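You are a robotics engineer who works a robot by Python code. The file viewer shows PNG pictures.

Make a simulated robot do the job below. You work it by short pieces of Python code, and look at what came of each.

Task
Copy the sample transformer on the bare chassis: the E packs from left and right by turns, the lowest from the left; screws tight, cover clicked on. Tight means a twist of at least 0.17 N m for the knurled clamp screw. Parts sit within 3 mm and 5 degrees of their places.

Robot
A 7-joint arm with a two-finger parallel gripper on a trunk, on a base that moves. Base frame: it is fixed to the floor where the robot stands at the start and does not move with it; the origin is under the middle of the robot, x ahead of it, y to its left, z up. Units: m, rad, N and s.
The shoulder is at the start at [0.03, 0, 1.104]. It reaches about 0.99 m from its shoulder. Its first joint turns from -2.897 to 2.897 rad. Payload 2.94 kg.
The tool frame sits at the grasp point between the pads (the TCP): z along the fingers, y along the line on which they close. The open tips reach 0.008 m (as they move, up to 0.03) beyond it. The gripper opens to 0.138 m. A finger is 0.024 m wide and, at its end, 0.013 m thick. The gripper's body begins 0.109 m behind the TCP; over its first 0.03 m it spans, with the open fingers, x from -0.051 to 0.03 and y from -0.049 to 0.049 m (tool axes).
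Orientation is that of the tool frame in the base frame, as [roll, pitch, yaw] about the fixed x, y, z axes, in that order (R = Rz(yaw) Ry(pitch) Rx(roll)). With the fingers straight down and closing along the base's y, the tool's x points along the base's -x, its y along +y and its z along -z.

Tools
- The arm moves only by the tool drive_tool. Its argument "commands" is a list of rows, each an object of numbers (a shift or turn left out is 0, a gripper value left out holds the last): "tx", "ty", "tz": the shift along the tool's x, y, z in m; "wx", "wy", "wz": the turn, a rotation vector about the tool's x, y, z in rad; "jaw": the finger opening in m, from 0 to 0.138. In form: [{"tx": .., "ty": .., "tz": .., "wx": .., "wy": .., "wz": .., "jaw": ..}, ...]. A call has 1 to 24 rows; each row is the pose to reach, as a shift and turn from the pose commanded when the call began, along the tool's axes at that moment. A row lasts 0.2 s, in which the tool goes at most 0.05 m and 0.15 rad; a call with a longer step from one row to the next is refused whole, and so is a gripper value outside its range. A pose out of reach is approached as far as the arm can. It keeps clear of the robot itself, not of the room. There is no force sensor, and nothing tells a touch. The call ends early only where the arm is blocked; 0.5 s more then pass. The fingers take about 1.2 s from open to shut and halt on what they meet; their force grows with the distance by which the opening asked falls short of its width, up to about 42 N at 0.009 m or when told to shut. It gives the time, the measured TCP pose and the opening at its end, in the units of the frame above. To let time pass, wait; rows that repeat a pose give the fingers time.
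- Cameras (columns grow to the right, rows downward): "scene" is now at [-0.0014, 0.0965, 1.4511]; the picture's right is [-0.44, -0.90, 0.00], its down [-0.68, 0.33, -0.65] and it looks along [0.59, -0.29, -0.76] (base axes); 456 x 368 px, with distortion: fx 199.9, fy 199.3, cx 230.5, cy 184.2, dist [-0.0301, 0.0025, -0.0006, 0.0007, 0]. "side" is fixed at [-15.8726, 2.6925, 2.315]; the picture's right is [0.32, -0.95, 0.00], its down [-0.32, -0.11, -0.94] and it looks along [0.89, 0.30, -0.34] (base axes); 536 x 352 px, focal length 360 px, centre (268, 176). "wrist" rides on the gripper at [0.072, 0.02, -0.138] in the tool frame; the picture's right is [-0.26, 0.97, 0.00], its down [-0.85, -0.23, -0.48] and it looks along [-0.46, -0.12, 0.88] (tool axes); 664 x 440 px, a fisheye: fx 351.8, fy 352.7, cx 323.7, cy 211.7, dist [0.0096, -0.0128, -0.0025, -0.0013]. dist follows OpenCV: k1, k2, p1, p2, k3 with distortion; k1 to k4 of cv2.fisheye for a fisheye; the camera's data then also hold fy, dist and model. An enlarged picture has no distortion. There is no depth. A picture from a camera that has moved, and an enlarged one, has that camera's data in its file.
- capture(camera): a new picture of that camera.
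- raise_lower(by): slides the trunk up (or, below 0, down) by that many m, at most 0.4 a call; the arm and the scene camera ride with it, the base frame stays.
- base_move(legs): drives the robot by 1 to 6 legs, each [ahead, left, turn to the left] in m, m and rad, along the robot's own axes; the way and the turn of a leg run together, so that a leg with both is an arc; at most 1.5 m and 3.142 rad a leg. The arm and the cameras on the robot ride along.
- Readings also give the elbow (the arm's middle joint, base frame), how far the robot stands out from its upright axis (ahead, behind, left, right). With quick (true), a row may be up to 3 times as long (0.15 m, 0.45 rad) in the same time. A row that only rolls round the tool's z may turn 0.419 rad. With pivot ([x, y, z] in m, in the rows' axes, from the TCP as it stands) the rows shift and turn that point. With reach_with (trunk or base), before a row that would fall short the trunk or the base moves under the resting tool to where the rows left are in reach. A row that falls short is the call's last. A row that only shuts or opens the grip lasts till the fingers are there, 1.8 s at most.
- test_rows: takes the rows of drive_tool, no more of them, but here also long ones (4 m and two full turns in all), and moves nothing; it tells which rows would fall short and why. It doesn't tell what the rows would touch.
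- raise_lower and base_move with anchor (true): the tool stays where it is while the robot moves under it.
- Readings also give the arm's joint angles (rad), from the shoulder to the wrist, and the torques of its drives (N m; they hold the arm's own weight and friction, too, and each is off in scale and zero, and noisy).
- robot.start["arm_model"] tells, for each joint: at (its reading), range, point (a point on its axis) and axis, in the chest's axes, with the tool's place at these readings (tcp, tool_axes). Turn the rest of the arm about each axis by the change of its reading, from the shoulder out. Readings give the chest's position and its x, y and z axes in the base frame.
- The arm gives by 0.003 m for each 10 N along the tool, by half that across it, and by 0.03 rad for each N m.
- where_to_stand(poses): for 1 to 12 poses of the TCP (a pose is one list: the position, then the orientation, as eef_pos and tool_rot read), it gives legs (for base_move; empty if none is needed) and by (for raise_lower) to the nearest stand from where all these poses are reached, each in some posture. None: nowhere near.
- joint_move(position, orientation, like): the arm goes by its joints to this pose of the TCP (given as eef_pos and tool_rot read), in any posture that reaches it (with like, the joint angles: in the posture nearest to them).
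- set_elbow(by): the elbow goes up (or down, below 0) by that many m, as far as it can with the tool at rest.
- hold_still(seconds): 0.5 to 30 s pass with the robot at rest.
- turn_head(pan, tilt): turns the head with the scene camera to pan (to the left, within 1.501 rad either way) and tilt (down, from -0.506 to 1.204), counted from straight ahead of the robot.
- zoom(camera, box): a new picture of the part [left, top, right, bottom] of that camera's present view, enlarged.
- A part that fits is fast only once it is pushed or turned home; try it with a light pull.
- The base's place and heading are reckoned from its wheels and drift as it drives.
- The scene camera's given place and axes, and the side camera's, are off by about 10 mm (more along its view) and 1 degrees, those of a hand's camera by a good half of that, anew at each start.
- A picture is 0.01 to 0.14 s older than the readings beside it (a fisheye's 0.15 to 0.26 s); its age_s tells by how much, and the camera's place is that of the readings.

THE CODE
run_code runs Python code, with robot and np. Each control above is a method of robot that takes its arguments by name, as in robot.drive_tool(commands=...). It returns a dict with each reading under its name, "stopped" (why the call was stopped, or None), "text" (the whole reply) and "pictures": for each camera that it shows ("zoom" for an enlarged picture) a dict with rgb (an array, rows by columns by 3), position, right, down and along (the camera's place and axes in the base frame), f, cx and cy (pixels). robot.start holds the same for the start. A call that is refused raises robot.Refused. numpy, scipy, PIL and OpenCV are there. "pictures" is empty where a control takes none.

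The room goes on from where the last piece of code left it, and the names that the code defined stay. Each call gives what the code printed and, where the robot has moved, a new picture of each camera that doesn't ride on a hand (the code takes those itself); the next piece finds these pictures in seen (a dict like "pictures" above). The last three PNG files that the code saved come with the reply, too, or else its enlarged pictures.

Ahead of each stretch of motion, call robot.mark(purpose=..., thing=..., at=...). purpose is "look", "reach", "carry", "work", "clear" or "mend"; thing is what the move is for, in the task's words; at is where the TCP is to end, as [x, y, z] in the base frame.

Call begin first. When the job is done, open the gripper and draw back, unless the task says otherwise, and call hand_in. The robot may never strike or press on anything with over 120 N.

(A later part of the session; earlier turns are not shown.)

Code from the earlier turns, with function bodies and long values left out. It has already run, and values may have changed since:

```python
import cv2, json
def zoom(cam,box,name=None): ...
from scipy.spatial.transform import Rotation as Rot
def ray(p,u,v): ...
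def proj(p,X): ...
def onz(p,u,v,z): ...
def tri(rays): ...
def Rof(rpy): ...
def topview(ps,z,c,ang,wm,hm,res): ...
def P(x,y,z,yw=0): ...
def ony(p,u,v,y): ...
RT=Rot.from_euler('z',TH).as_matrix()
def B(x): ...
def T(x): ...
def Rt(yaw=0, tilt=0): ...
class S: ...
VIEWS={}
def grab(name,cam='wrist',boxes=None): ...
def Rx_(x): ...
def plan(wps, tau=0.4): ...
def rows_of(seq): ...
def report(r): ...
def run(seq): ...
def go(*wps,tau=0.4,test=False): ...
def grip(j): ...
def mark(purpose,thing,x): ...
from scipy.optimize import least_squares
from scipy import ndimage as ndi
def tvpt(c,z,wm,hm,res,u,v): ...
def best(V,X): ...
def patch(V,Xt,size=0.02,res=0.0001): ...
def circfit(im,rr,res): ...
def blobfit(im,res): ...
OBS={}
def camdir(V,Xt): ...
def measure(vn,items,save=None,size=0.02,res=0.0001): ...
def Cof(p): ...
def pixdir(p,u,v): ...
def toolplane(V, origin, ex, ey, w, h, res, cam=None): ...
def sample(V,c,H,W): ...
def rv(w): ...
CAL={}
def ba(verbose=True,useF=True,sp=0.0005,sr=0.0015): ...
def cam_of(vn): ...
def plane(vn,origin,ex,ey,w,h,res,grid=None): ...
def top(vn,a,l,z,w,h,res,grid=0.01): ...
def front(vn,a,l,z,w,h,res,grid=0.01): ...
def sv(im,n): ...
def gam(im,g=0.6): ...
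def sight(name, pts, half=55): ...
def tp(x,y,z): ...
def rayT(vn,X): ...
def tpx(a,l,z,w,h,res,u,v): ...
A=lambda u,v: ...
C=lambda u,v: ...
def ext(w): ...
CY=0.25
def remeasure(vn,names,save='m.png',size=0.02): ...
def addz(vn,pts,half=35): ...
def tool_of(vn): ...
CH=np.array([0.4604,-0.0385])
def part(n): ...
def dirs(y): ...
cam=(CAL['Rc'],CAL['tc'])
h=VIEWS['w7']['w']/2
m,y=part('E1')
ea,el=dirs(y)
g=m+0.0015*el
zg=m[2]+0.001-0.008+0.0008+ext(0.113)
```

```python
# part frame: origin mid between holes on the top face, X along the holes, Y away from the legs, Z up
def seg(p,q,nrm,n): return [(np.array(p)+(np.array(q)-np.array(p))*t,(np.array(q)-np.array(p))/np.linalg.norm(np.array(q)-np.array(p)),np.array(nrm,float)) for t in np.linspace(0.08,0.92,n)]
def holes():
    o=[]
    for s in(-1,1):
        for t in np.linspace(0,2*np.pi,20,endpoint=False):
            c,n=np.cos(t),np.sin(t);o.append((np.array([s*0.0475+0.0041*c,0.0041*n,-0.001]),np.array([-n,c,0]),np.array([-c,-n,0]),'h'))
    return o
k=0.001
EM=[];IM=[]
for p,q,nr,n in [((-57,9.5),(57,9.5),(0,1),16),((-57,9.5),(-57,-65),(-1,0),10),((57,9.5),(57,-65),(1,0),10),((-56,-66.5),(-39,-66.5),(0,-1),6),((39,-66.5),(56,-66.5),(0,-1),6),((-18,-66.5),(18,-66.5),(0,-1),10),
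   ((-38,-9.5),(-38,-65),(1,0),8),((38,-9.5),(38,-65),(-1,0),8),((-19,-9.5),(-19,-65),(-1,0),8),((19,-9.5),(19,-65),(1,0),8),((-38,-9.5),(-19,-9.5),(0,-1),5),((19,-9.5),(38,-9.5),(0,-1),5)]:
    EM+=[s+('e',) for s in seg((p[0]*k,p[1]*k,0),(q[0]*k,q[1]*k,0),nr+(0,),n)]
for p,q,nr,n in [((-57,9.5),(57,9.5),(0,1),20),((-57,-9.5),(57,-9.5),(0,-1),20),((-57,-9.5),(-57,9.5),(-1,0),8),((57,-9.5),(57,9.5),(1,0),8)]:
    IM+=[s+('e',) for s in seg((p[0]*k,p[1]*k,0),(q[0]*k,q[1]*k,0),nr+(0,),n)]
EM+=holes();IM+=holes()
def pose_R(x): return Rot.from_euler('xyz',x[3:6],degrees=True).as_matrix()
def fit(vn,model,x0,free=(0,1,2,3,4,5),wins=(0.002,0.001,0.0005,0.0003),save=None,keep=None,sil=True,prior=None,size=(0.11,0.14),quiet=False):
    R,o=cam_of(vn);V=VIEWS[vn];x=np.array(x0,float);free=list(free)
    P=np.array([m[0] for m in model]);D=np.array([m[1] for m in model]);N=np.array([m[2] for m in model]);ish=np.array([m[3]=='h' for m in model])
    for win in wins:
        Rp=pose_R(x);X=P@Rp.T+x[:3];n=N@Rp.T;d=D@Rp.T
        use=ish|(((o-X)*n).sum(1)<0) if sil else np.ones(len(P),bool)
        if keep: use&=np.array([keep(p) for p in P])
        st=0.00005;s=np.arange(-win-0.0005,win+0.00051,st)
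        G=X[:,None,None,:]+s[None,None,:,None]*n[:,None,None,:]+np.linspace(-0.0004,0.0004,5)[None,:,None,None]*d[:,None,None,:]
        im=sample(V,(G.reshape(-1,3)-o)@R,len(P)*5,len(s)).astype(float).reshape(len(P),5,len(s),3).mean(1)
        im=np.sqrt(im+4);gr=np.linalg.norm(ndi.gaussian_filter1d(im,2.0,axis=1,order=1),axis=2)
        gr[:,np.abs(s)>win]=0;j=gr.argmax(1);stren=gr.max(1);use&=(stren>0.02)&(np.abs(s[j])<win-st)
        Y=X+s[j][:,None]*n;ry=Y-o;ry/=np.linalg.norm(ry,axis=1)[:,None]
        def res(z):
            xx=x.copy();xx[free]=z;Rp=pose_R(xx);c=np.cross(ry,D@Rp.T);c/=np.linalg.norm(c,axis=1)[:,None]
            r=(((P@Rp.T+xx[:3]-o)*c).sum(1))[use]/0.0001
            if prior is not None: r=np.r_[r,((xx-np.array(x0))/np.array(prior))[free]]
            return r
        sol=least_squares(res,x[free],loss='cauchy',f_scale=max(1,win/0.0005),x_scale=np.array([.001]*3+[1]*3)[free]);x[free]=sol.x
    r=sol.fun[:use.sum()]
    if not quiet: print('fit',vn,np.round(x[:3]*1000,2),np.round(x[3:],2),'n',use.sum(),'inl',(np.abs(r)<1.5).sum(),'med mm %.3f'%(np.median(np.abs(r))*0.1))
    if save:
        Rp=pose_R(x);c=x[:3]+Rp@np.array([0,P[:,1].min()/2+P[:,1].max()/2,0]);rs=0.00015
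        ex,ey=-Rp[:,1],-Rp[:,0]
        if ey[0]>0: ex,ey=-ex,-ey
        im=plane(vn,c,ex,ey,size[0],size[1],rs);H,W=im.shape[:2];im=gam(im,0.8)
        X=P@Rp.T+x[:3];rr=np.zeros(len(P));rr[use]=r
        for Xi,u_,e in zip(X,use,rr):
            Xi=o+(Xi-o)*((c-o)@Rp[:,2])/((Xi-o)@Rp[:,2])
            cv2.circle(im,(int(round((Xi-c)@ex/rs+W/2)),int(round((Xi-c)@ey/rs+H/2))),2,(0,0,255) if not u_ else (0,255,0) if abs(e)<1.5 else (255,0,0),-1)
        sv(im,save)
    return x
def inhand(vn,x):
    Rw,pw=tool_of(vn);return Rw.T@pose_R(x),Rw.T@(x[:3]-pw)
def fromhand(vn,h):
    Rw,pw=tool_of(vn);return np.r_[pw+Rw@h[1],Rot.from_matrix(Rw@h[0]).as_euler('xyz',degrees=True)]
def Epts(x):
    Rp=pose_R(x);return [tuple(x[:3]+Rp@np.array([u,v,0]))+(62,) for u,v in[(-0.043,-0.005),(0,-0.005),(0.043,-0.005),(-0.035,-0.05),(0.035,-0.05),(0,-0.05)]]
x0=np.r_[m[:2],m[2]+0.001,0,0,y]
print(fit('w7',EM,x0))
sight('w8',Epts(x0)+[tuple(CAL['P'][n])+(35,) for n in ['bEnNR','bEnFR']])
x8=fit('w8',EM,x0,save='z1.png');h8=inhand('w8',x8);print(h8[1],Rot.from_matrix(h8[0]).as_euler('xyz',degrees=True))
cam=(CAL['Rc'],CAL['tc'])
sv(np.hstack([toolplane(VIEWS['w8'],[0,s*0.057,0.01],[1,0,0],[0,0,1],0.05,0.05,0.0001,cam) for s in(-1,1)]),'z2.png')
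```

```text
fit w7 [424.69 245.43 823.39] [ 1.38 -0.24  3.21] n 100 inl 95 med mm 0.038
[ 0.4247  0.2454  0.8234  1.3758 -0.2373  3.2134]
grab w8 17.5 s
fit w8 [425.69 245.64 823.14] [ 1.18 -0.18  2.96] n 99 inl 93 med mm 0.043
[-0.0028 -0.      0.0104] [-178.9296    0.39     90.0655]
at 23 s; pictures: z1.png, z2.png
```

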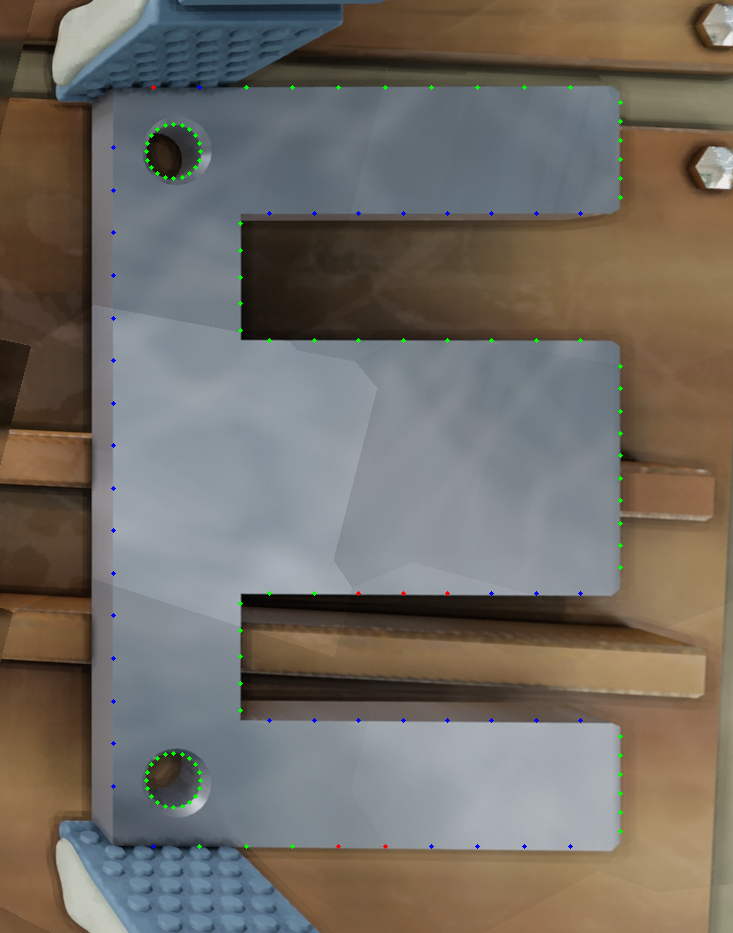

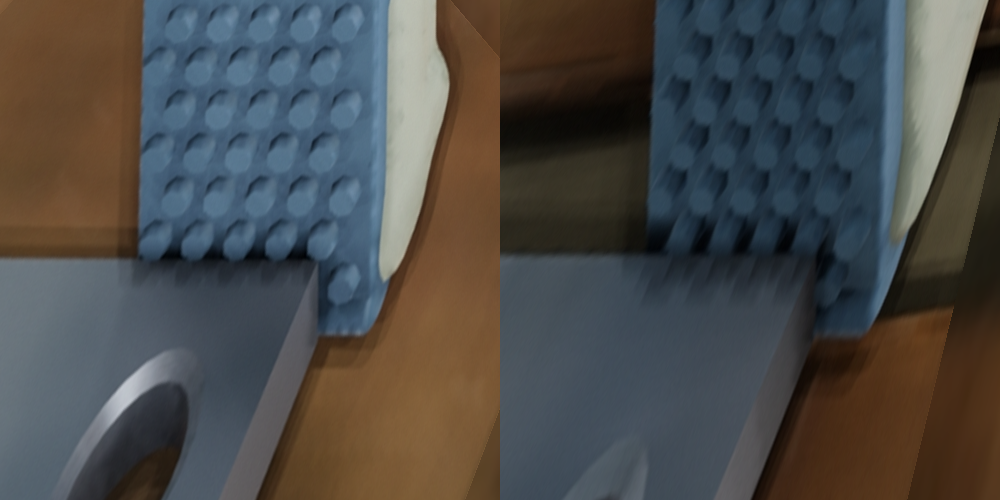

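```python
sv(gam(top('w5',0.445,0.19,0.8228,0.05,0.09,0.0001),0.8),'z1.png')
for vn,xx in (('w7',x0),('w8',x0)):
    x=fit(vn,EM,xx,free=(0,1,2,5),keep=lambda p:p[1]>-0.066)
    x2=fit(vn,EM,xx,keep=lambda p:p[1]>-0.066)
    for nm_,kp in [('tips',lambda p:p[1]<-0.066),('roots',lambda p:abs(p[1]+0.0095)<1e-5)]:
        y2=fit(vn,EM,x,free=(1,),keep=kp,quiet=True,wins=(0.002,0.001,0.0005));print(nm_,(y2-x)[1]*1000)
sv(gam(front('w2',0.7245,-0.017,0.885,0.11,0.06,0.0001)),'z2.png')
```

```text
fit w7 [424.75 245.39 823.16] [0.   0.   3.09] n 86 inl 86 med mm 0.041
fit w7 [424.69 245.42 823.25] [ 0.06 -0.2   3.15] n 86 inl 86 med mm 0.010
tips 1.0451982962160766
roots -0.050056369568868275
fit w8 [425.75 245.56 822.89] [0.   0.   2.85] n 85 inl 84 med mm 0.043
fit w8 [425.7  245.58 822.96] [ 0.12 -0.11  2.88] n 84 inl 83 med mm 0.044
tips 1.1651626670650117
roots -0.04919226146607447
at 23 s; pictures: z1.png, z2.png
```

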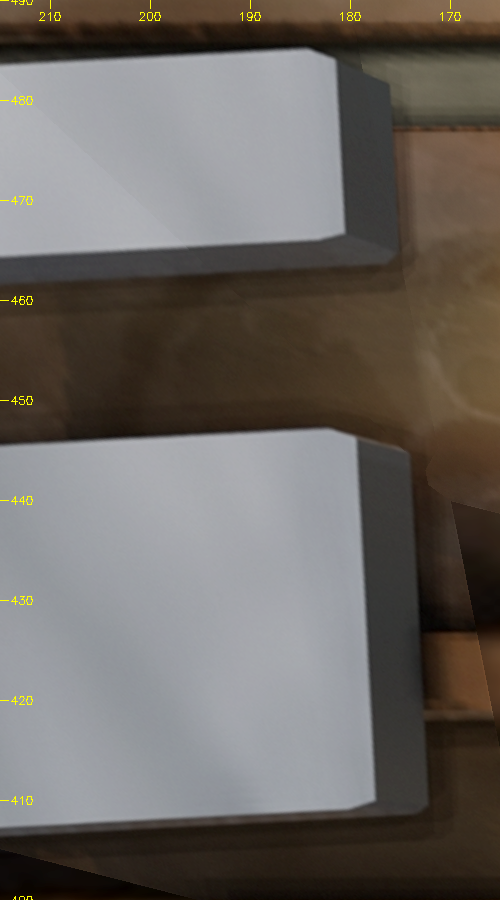

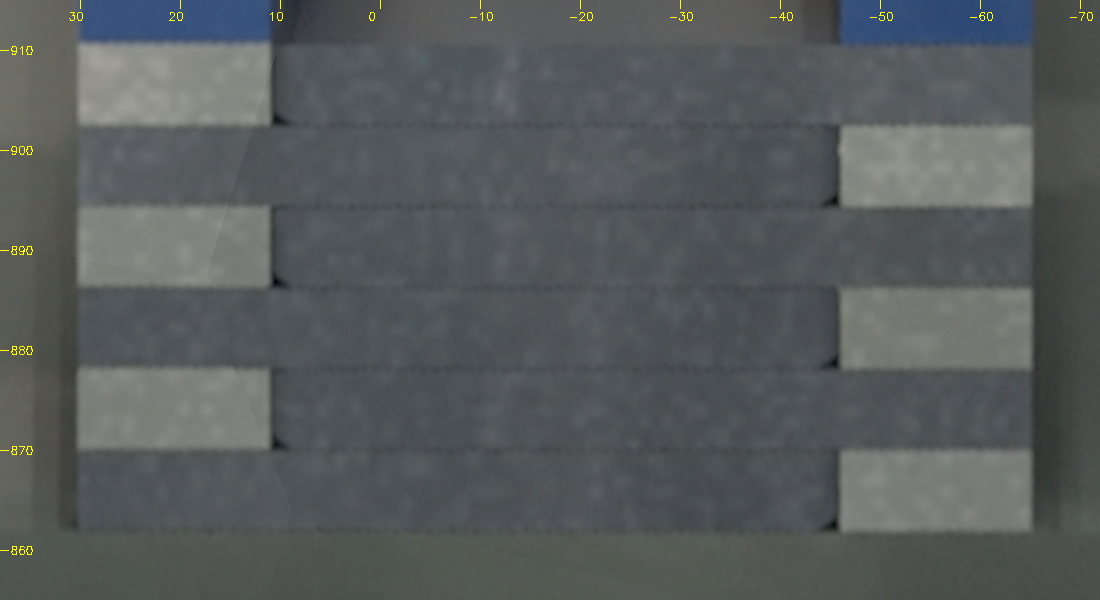

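```python
EM=[((np.array([e[0][0],e[0][1],-0.0012]),)+e[1:]) if (e[3]=='e' and e[0][1]<-0.066) else e for e in EM]
x8=fit('w8',EM,x0);h8=inhand('w8',x8);print(h8[1],Rot.from_matrix(h8[0]).as_euler('xyz',degrees=True))
mark('carry','E pack',[CH[0],CH[1]+0.0475+0.024-0.007,0.8405])
r=go(dict(z=0.858,v=0.1),dict(a=CH[0],l=0.105,z=0.855,yaw=CY-90,v=0.18),dict(l=0.085,z=0.8445,v=0.08))
xe=np.r_[S.x[0],S.x[1]-0.0028,S.x[2]-0.0104,0,0,CY]
sight('w9',Epts(xe)+[(0.46,-0.012,0.835,70),(0.412,0,0.822,45),(0.51,0.005,0.83,45),(0.39,0.045,0.806,45),(0.53,0.045,0.806,45)])
x9=fit('w9',EM,fromhand('w9',h8),save='z1.png');h9=inhand('w9',x9);print(h9[1],Rot.from_matrix(h9[0]).as_euler('xyz',degrees=True))
sv(VIEWS['w9']['full']['rgb'],'w.png')
sv(gam(top('w9',0.46,0.02,0.822,0.16,0.18,0.0002)),'z2.png')
```

```text
fit w8 [425.71 245.57 822.93] [ 0.08 -0.08  2.88] n 106 inl 104 med mm 0.036
[-0.0028 -0.      0.0106] [179.9612   0.2888  90.1411]
t=24.8 cmd [  0.4604   0.085    0.8445 -89.75     0.       0.    ] err mm [-0.9  0.7  1.3] rot mrad [1.  0.6 2.4] w 0.1138 stop None
   q [0.291, 0.435, 0.335, 2.299, -0.319, 0.45, 2.135] tau [-0.47, -12.04, 0.69, -5.99, 0.08, 0.09, 0.03] chest z 1.1048
grab w9 25.6 s
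fit w9 [459.46  82.88 835.09] [-0.07 -0.28  0.3 ] n 106 inl 106 med mm 0.027
[-0.0028 -0.0001  0.0107] [179.8764   0.3134  90.0831]
at 25 s; pictures: scene, side, z1.png, w.png, z2.png
```

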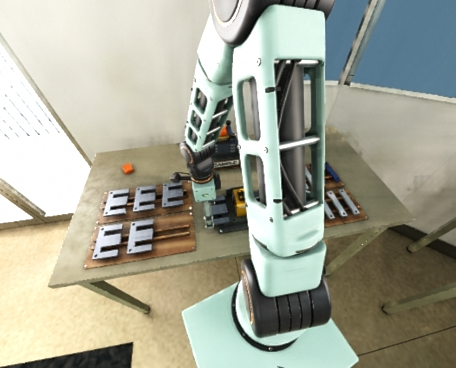

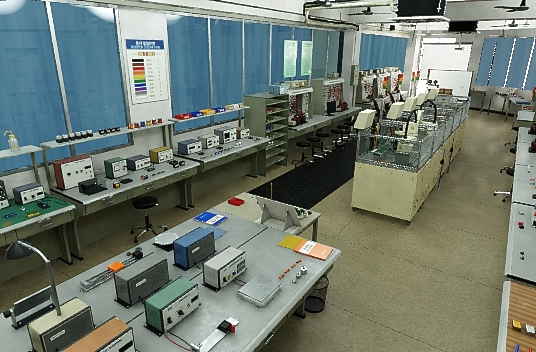

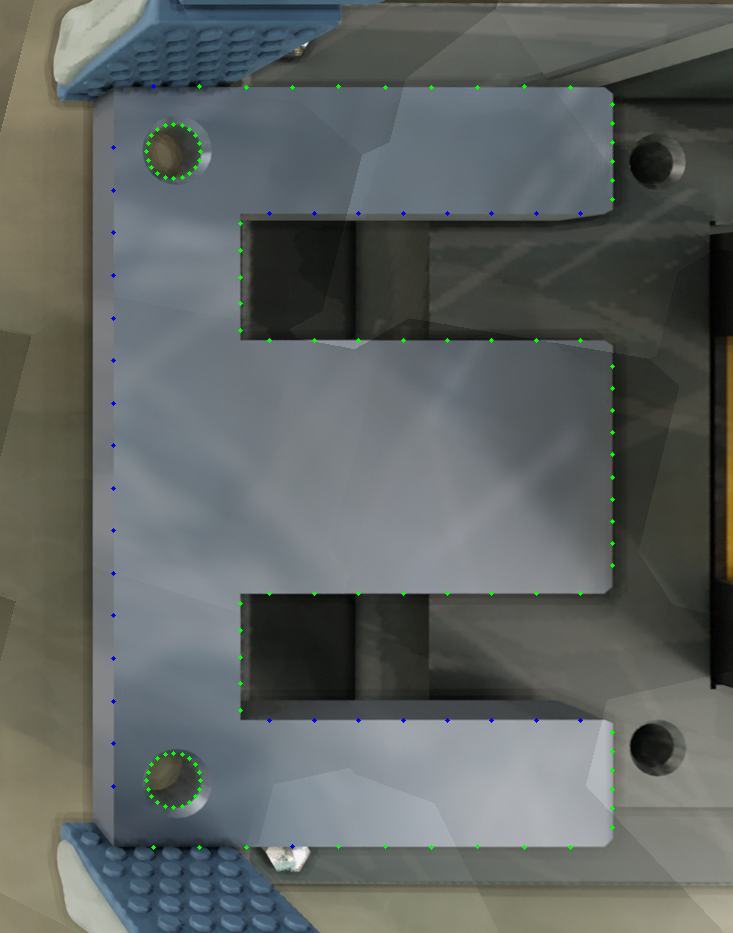

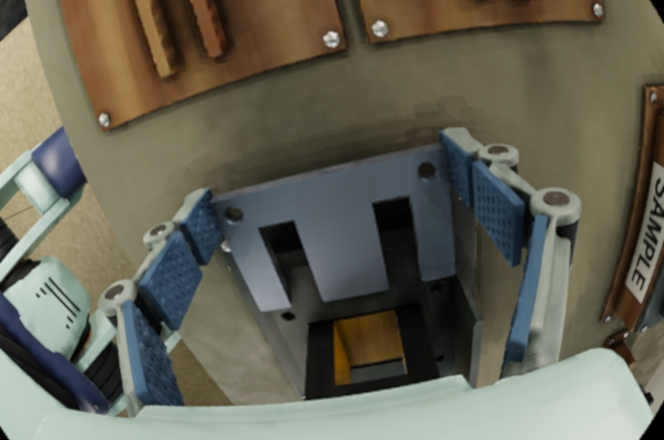

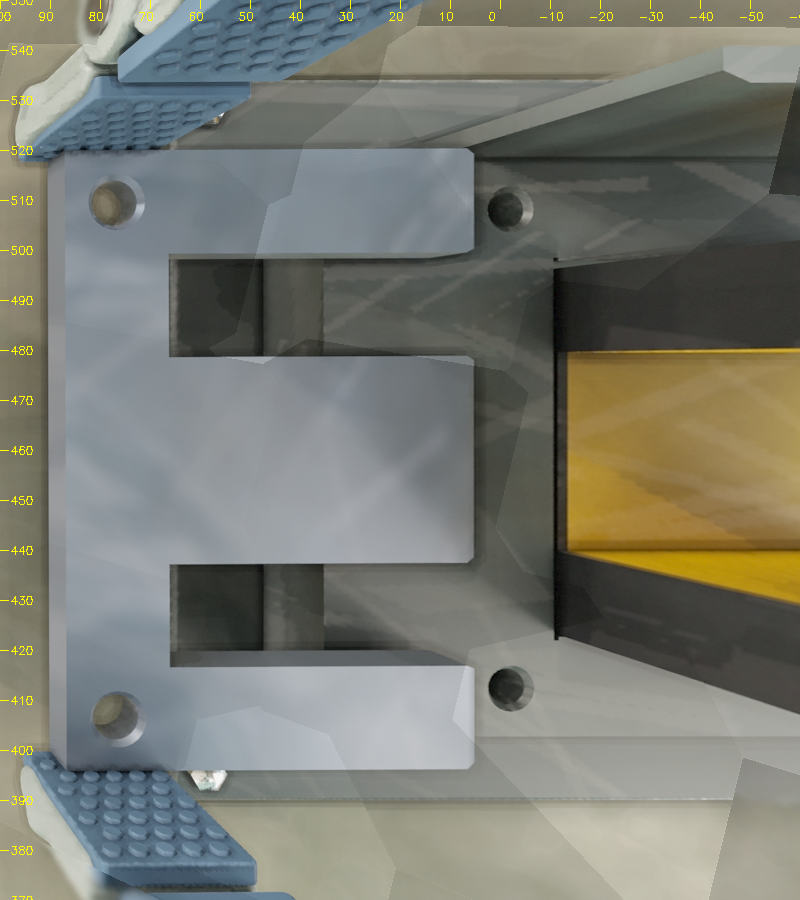

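```python
def circ(cx,cy,r,z,n=20,tag='h'):
    return [(np.array([cx+r*np.cos(t),cy+r*np.sin(t),z]),np.array([-np.sin(t),np.cos(t),0]),np.array([-np.cos(t),-np.sin(t),0]),tag) for t in np.linspace(0,2*np.pi,n,endpoint=False)]
HM=[]
for sx in(-1,1):
    for sy in(-1,1): HM+=circ(sx*0.0475,sy*0.038,0.00355,-0.001,28)
xc=fit('w2',HM,[CH[0],CH[1],0.822,0,0,CY],free=(0,1,2,5),wins=(0.0007,0.0005,0.0003))
def line(p,q,nr,n,z=0): return [s+('h',) for s in seg((p[0]*k,p[1]*k,z*k),(q[0]*k,q[1]*k,z*k),nr+(0,),n)]
for vn in ('w2',):
  for nm_,mod,fr in [('front',line((-57.25,-75),(-57.25,75),(-1,0),20),0),('back',line((57.25,-75),(57.25,-52),(1,0),8)+line((57.25,75),(57.25,52),(1,0),8),0),('left',line((-57,75),(57,75),(0,1),20),1),('right',line((-57,-75),(57,-75),(0,-1),20),1),
     ('pocketF',line((-37,-25),(-37,25),(1,0),12),0),('pocketB',line((37,-25),(37,25),(1,0),12),0)]:
    y2=fit(vn,mod,xc,free=(fr,),wins=(0.001,0.0005),quiet=True);print(nm_,(y2-xc)[fr]*1000)
sv(gam(np.hstack([top('w2',0.508,-0.038,xc[2],0.11,0.04,0.0001,0.005)]),0.5),'z1.png')
sv(gam(np.hstack([top('w2',0.52,-0.038,0.863,0.11,0.04,0.0001,0.005)]),0.5),'z2.png')
sv(gam(plane('w9',[0.47,-0.0108,0.855],[1,0,0],[0,0,-1],0.12,0.08,0.00012,0.005),0.5),'z3.png')
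```

```text
fit w2 [460.72 -38.17 822.31] [0.   0.   0.14] n 96 inl 74 med mm 0.088
front -0.27271093464692475
back -0.11711125486457696
left 0.1598226837796063
right -0.09999928226523541
pocketF -0.13007923628349793
pocketB 0.3335450132836981
at 25 s; pictures: z1.png, z2.png, z3.png
```

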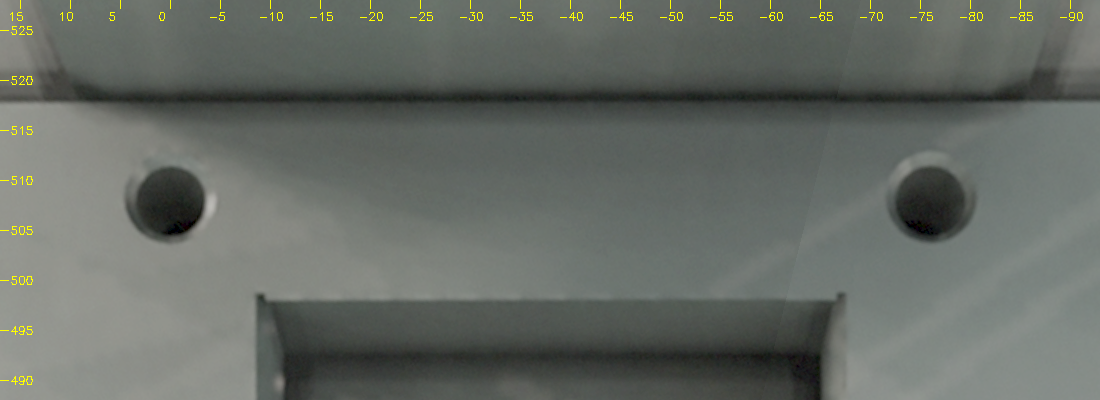

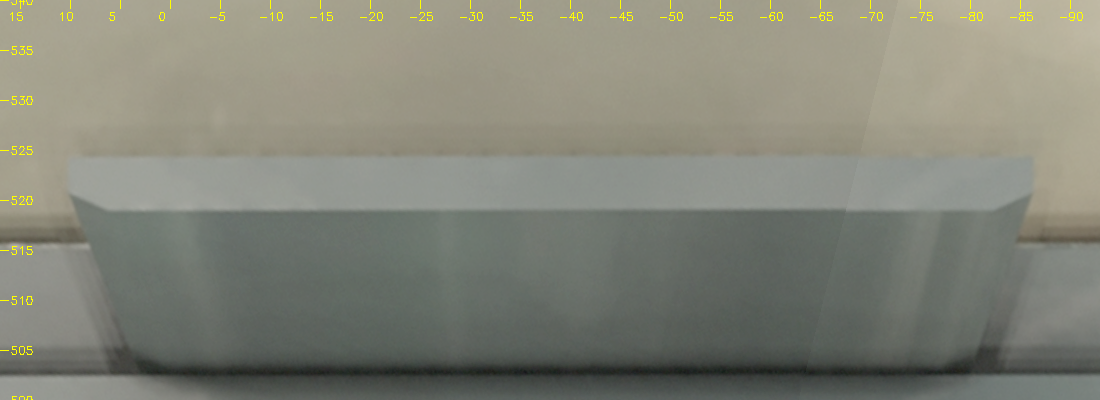

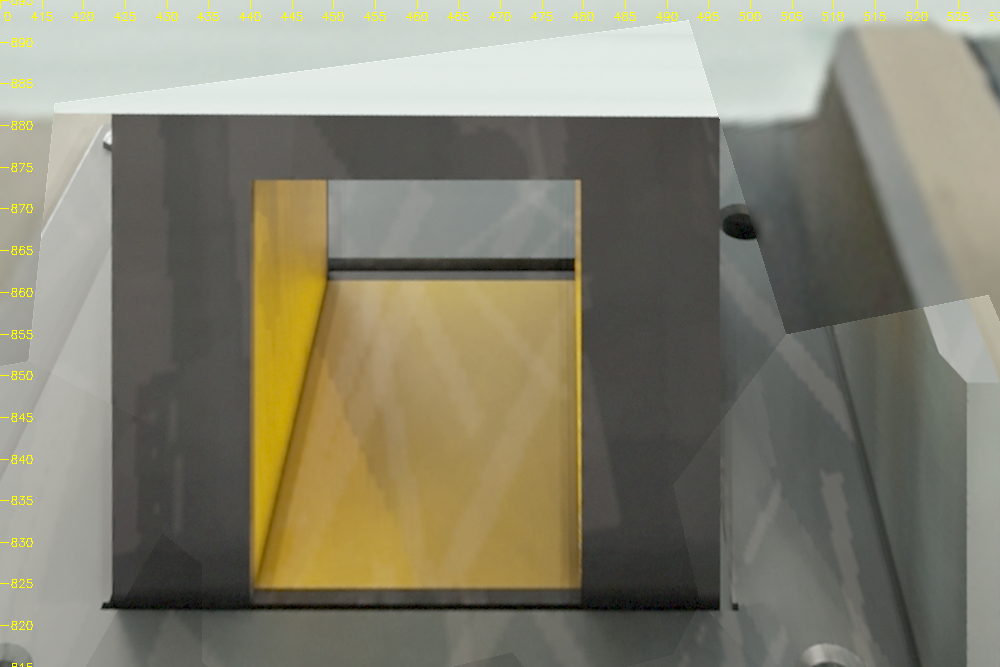

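```python
HM=[]
for sx in(-1,1):
    for sy in(-1,1): HM+=circ(sx*0.0475,sy*0.038,0.0035,-0.001,24)
BM=line((-57.3,-75),(-57.3,75),(-1,0),30)+line((57.3,-75),(57.3,-50),(1,0),8)+line((57.3,75),(57.3,50),(1,0),8)+line((-57,75),(57,75),(0,1),24)+line((-57,-75),(57,-75),(0,-1),24)
CM=HM+BM
xc=fit('w2',CM,xc,free=(0,1,2,5),wins=(0.0007,0.0005,0.0003),save='z1.png',size=(0.17,0.13))
for vn in ('w5','w6'): fit(vn,CM,xc,wins=(0.0015,0.001,0.0005,0.0003),keep=lambda p:p[0]<-0.02,prior=[.001]*3+[.1]*3)
xc9=fit('w9',CM,xc+[0,-0.0015,0.001,0,0,0],wins=(0.001,0.0007,0.0005,0.0003),save='z2.png',size=(0.17,0.13),keep=lambda p:p[1]>0.02 and (p[1]<0.045 or 0.02<abs(p[0])<0.038) or (p[0]<-0.057 and p[1]<0.045),prior=[.002]*3+[.1]*3)
```

```text
fit w2 [460.49 -38.15 822.89] [0.   0.   0.16] n 168 inl 144 med mm 0.041
fit w5 [460.24 -38.1  822.42] [ 0.   -0.    0.15] n 66 inl 54 med mm 0.042
fit w6 [459.58 -39.01 823.32] [-0.5  0.   0.1] n 65 inl 51 med mm 0.027
fit w9 [460.63 -40.82 823.27] [-0.04 -0.22  0.1 ] n 57 inl 48 med mm 0.039
at 25 s; pictures: z1.png, z2.png
```

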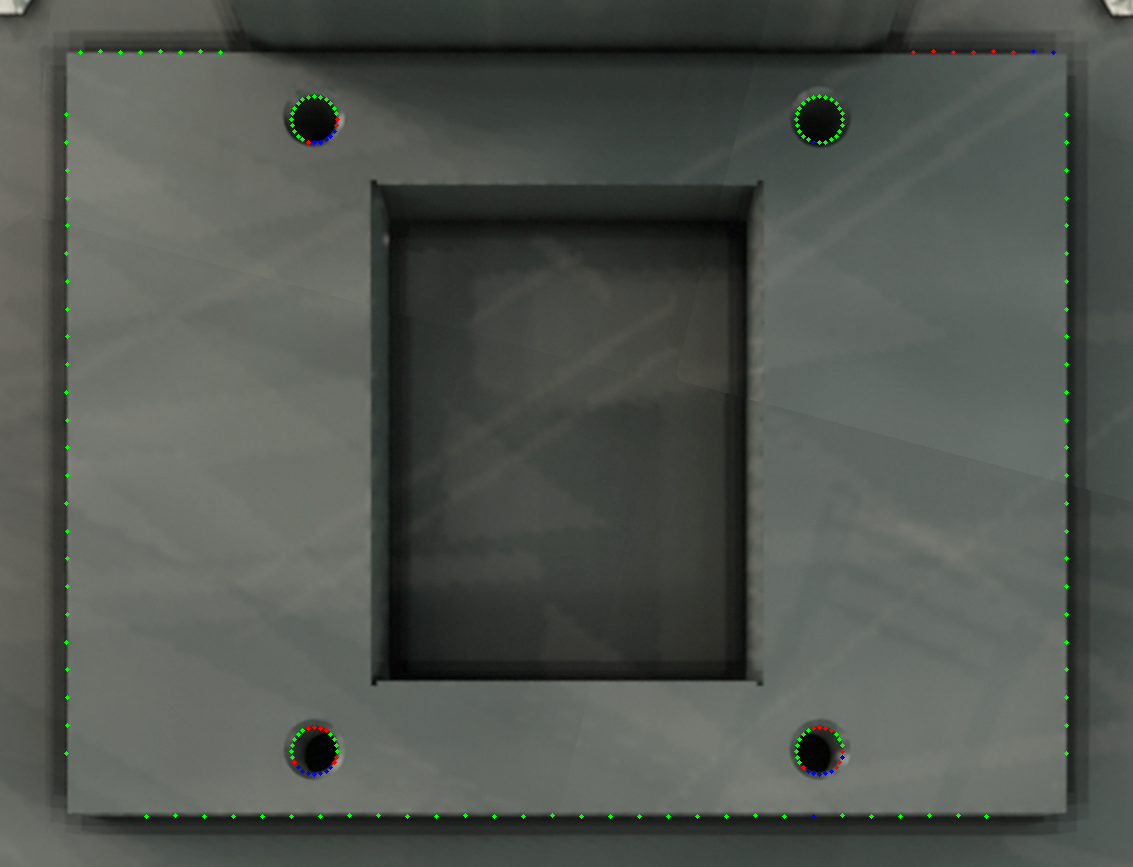

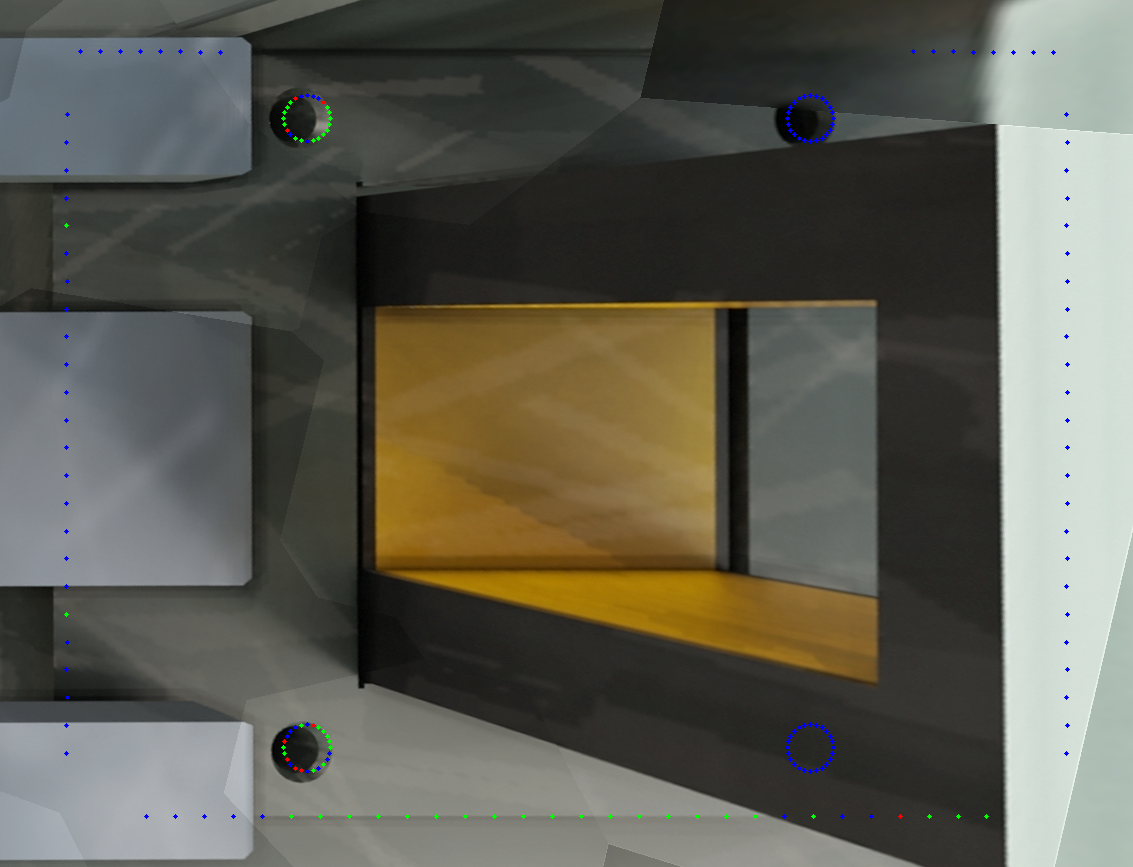

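```python
def coarse(vn,model,x0,keep=None,rng=(0.003,0.003,0.003),sil=True,yaws=(0,)):
    R,o=cam_of(vn);V=VIEWS[vn];x0=np.array(x0,float)
    P=np.array([m[0] for m in model]);D=np.array([m[1] for m in model]);N=np.array([m[2] for m in model]);ish=np.array([m[3]=='h' for m in model])
    Rp=pose_R(x0);X=P@Rp.T+x0[:3];n=N@Rp.T;d=D@Rp.T
    use=ish|(((o-X)*n).sum(1)<0) if sil else np.ones(len(P),bool)
    if keep: use&=np.array([keep(p) for p in P])
    P,X,n,d=P[use],X[use],n[use],d[use];rs=0.0001
    c=X.mean(0);w=np.ptp(X[:,1])+0.025;h=np.ptp(X[:,0])+0.025;c[:2]=(X.max(0)+X.min(0))[:2]/2
    im=np.sqrt(plane(vn,c,[0,1,0],[1,0,0],w,h,rs).astype(np.float32)+4);H,W=im.shape[:2]
    gl=ndi.gaussian_filter(im,(2,2,0),order=(0,1,0));ga=ndi.gaussian_filter(im,(2,2,0),order=(1,0,0))
    offs=np.array(np.meshgrid(*[np.arange(-r,r+1e-9,0.0002) for r in rng],indexing='ij')).reshape(3,-1).T
    bestv=(-1,None)
    for dy in yaws:
        x1=x0.copy();x1[5]+=dy;X=P@pose_R(x1).T+x1[:3]
        Y=X[None]+offs[:,None,:];Y=o+(Y-o)*((c[2]-o[2])/(Y[...,2:]-o[2]))
        i=np.clip(np.round((Y[...,0]-c[0])/rs+H/2).astype(int),0,H-1);j=np.clip(np.round((Y[...,1]-c[1])/rs+W/2).astype(int),0,W-1)
        g=np.linalg.norm(ga[i,j]*n[None,:,0:1]+gl[i,j]*n[None,:,1:2],axis=2)
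        sc=np.sqrt(np.minimum(g,0.3)).sum(1)-0.3*((offs/0.002)**2).sum(1);b=sc.argmax()
        if sc[b]>bestv[0]: x1[:3]+=offs[b];bestv=(sc[b],x1)
    return bestv[1]
def chassis_model(vn):
    R,o=cam_of(vn);M=list(BM)
    for sx in(-1,1):
        for sy in(-1,1):
            M+=circ(sx*0.0475,sy*0.038,0.0045,0,20)
            for e in circ(sx*0.0475,sy*0.038,0.0035,-0.001,20):
                v=o-(XC[:3]+e[0])
                if v@(e[2]+[0,0,1])/np.linalg.norm(v)>0.1: M.append(e)
    return M
XC=np.array([0.4605,-0.03815,0.8228,0,0,0.16])
def Tm(x): M=np.eye(4);M[:3,:3]=pose_R(x);M[:3,3]=x[:3];return M
def xT(M): return np.r_[M[:3,3],Rot.from_matrix(M[:3,:3]).as_euler('xyz',degrees=True)]
def locate(vn,keep,save=None,model=None,size=(0.17,0.13)):
    V=VIEWS[vn];V.pop('fix',None);M=model or chassis_model(vn)
    x=XC.copy();x[:3]+=0.5*T(V['p']-V['pc'])
    x=coarse(vn,M,x,keep);x=fit(vn,M,x,wins=(0.0006,0.0004,0.0003),keep=keep,prior=[.001]*3+[.05,.05,.2],save=save,size=size)
    D=Tm(XC)@np.linalg.inv(Tm(x));R,o=cam_of(vn)
    V['fix']=(RT@D[:3,:3]@R,B(D[:3,:3]@o+D[:3,3]))
    Rw,pw=tool_of(vn);print('tool - cmd mm',np.round((pw-T(V['pc']))*1000,2),'mrad',np.round(Rot.from_matrix(Rw@(RT.T@V['Rc']).T).as_rotvec()*1000,1))
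def rel(x):
    r=xT(np.linalg.inv(Tm(XC))@Tm(x));print('in chassis mm',np.round(r[:3]*1000,2),'deg',np.round(r[3:],2));return r
locate('w9',lambda p:p[1]>0.02 and (p[1]<0.045 or 0.02<abs(p[0])<0.038) or (p[0]<-0.057 and -0.03<p[1]<0.045),'z1.png')
x9=fromhand('w9',h9);rel(x9)
```

```text
fit w9 [460.62 -38.68 823.44] [-0.02 -0.25  0.31] n 96 inl 91 med mm 0.038
tool - cmd mm [-0.59  1.23  0.72] mrad [ 1.4  4.9 -0.3]
in chassis mm [ -0.45 121.55  11.7 ] deg [-0.04 -0.03 -0.01]
at 25 s; pictures: z1.png
```

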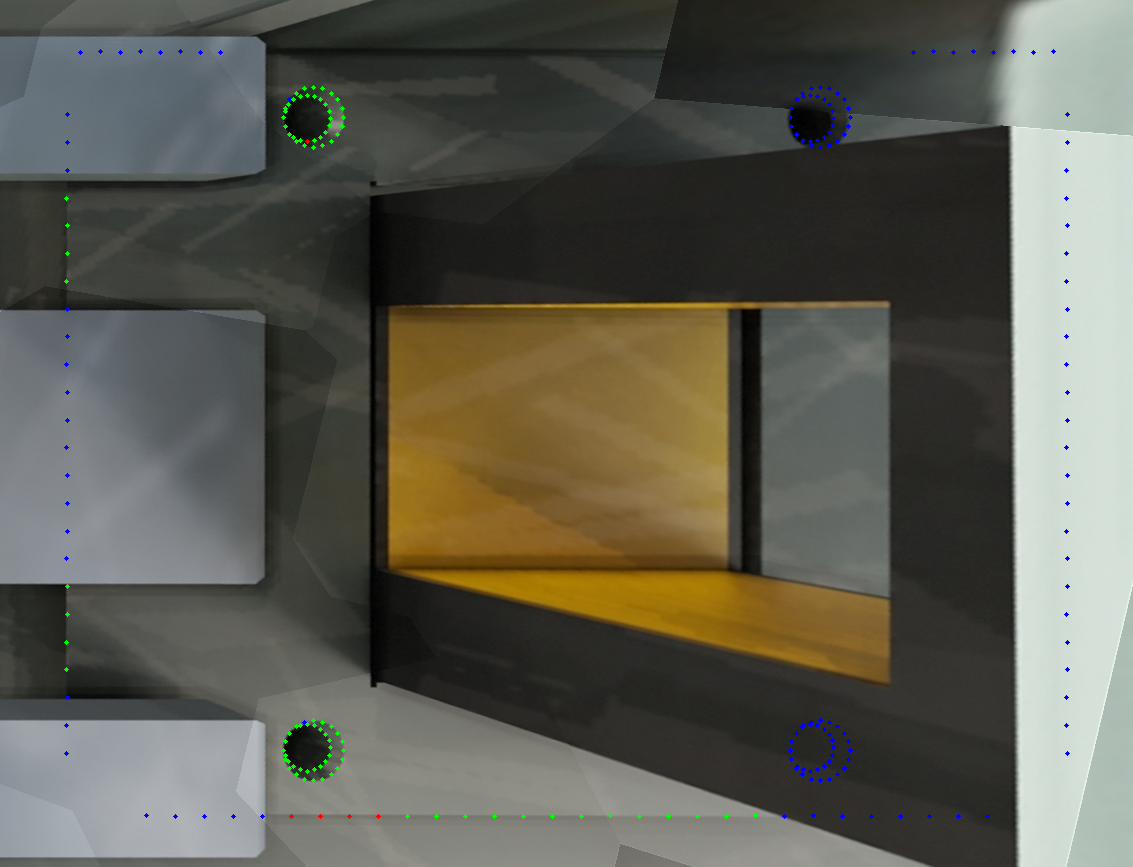

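```python
r=go(dict(da=0.0003,dl=-0.012,dz=-0.0015,v=0.06),dict(da=0.0001,dl=-0.048,v=0.06),dict(dz=-0.0022,v=0.02))
xe=fromhand('w9',h9);xe[1]-=0.06;xe[2]-=0.0037
sight('w10',Epts(xe)+[(0.41,-0.076,0.822,45),(0.40,-0.03,0.822,60),(0.51,-0.076,0.822,45)])
x10=fit('w10',EM,fromhand('w10',h9),save='z1.png',keep=lambda p:p[1]>-0.03 or abs(p[0])>0.037);h10=inhand('w10',x10);print(h10[1],Rot.from_matrix(h10[0]).as_euler('xyz',degrees=True))
sv(VIEWS['w10']['full']['rgb'],'w.png')
sv(gam(top('w10',0.46,-0.02,0.8228,0.16,0.18,0.0002)),'z2.png')
```

```text
t=26.6 cmd [  0.4608   0.025    0.8408 -89.75     0.       0.    ] err mm [-0.3 -0.4  1.1] rot mrad [-1.   0.6 -4.6] w 0.1138 stop None
   q [0.442, 0.424, 0.312, 2.33, -0.311, 0.426, 1.969] tau [-0.52, -10.3, -0.07, -4.54, -0.28, 0.04, 0.0] chest z 1.1049
grab w10 23.8 s
fit w10 [460.44  21.69 831.27] [-0.1  -0.28 -0.13] n 81 inl 80 med mm 0.014
[-0.0029 -0.      0.0106] [179.9527   0.3107  90.1149]
at 27 s; pictures: scene, side, z1.png, w.png, z2.png
```

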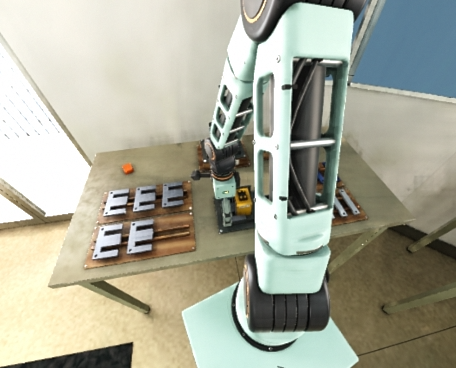

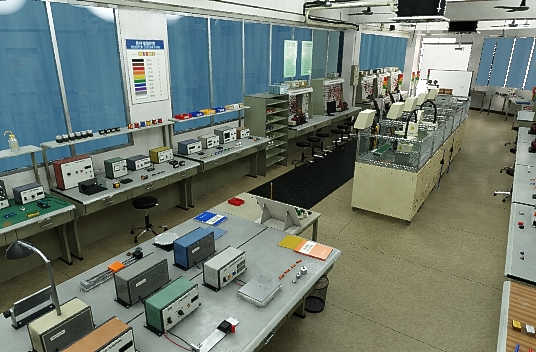

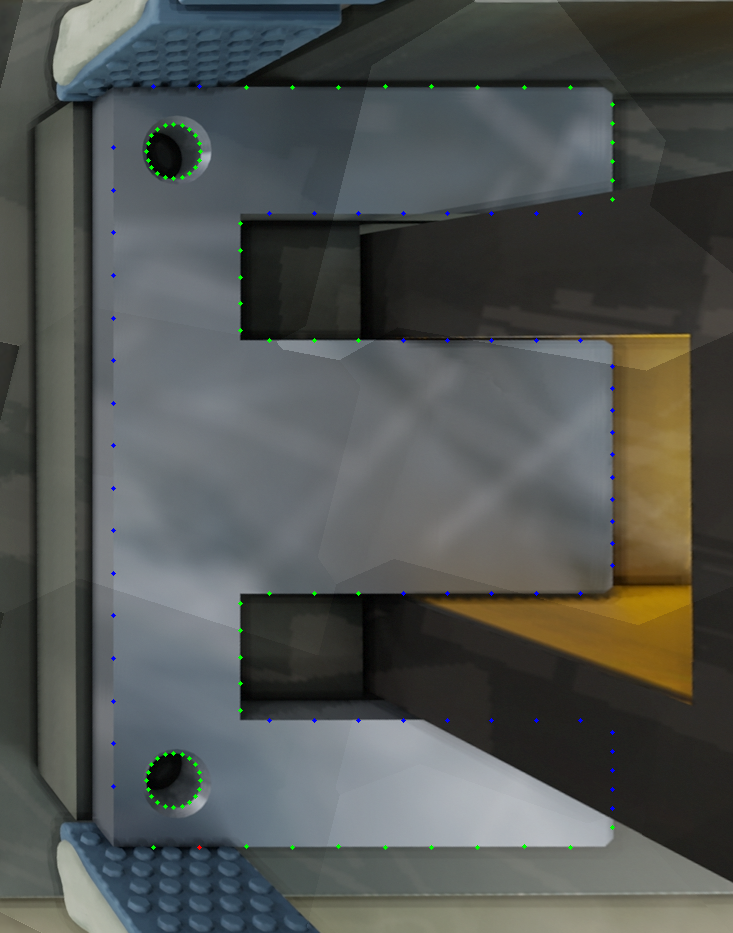

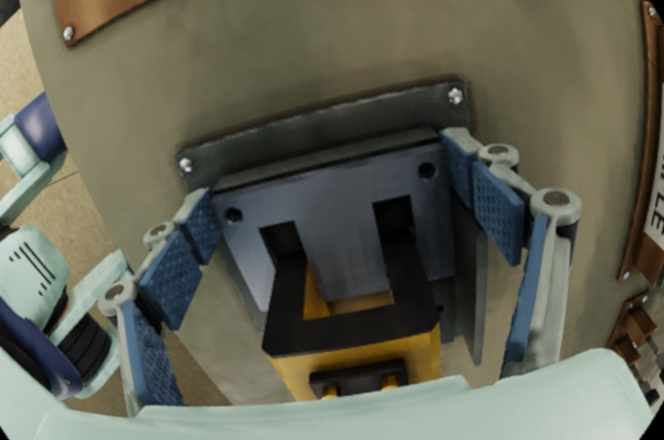

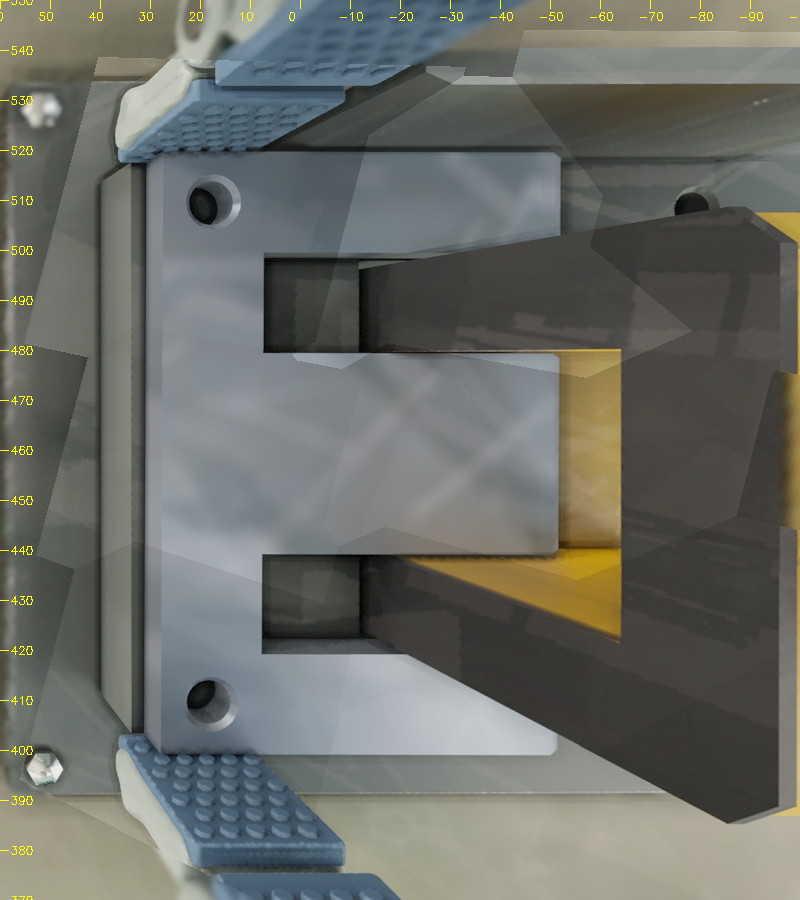

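```python
def plate(ha,hl,z): return line((-ha,-hl),(-ha,hl),(-1,0),30,z)+line((ha,-hl),(ha,-60),(1,0),8,z)+line((ha,hl),(ha,60),(1,0),8,z)+line((-ha,hl),(ha,hl),(0,1),26,z)+line((-ha,-hl),(ha,-hl),(0,-1),26,z)
for vn in ('w2','w5'):
    M=plate(80,95,-19);x=coarse(vn,M,XC,rng=(0.002,0.002,0.004));x=fit(vn,M,x,free=(0,1,2,5),wins=(0.0006,0.0004),save='z1.png' if vn=='w2' else 'z2.png',size=(0.21,0.18))
sv(gam(top('w10',0.46,0.04,0.8228,0.05,0.18,0.00015),0.5),'z3.png')
```

```text
fit w2 [460.71 -38.06 822.79] [0.   0.   0.15] n 97 inl 96 med mm 0.004
fit w5 [460.6  -38.04 822.4 ] [0.   0.   0.17] n 76 inl 56 med mm 0.034
at 27 s; pictures: z1.png, z2.png, z3.png
```

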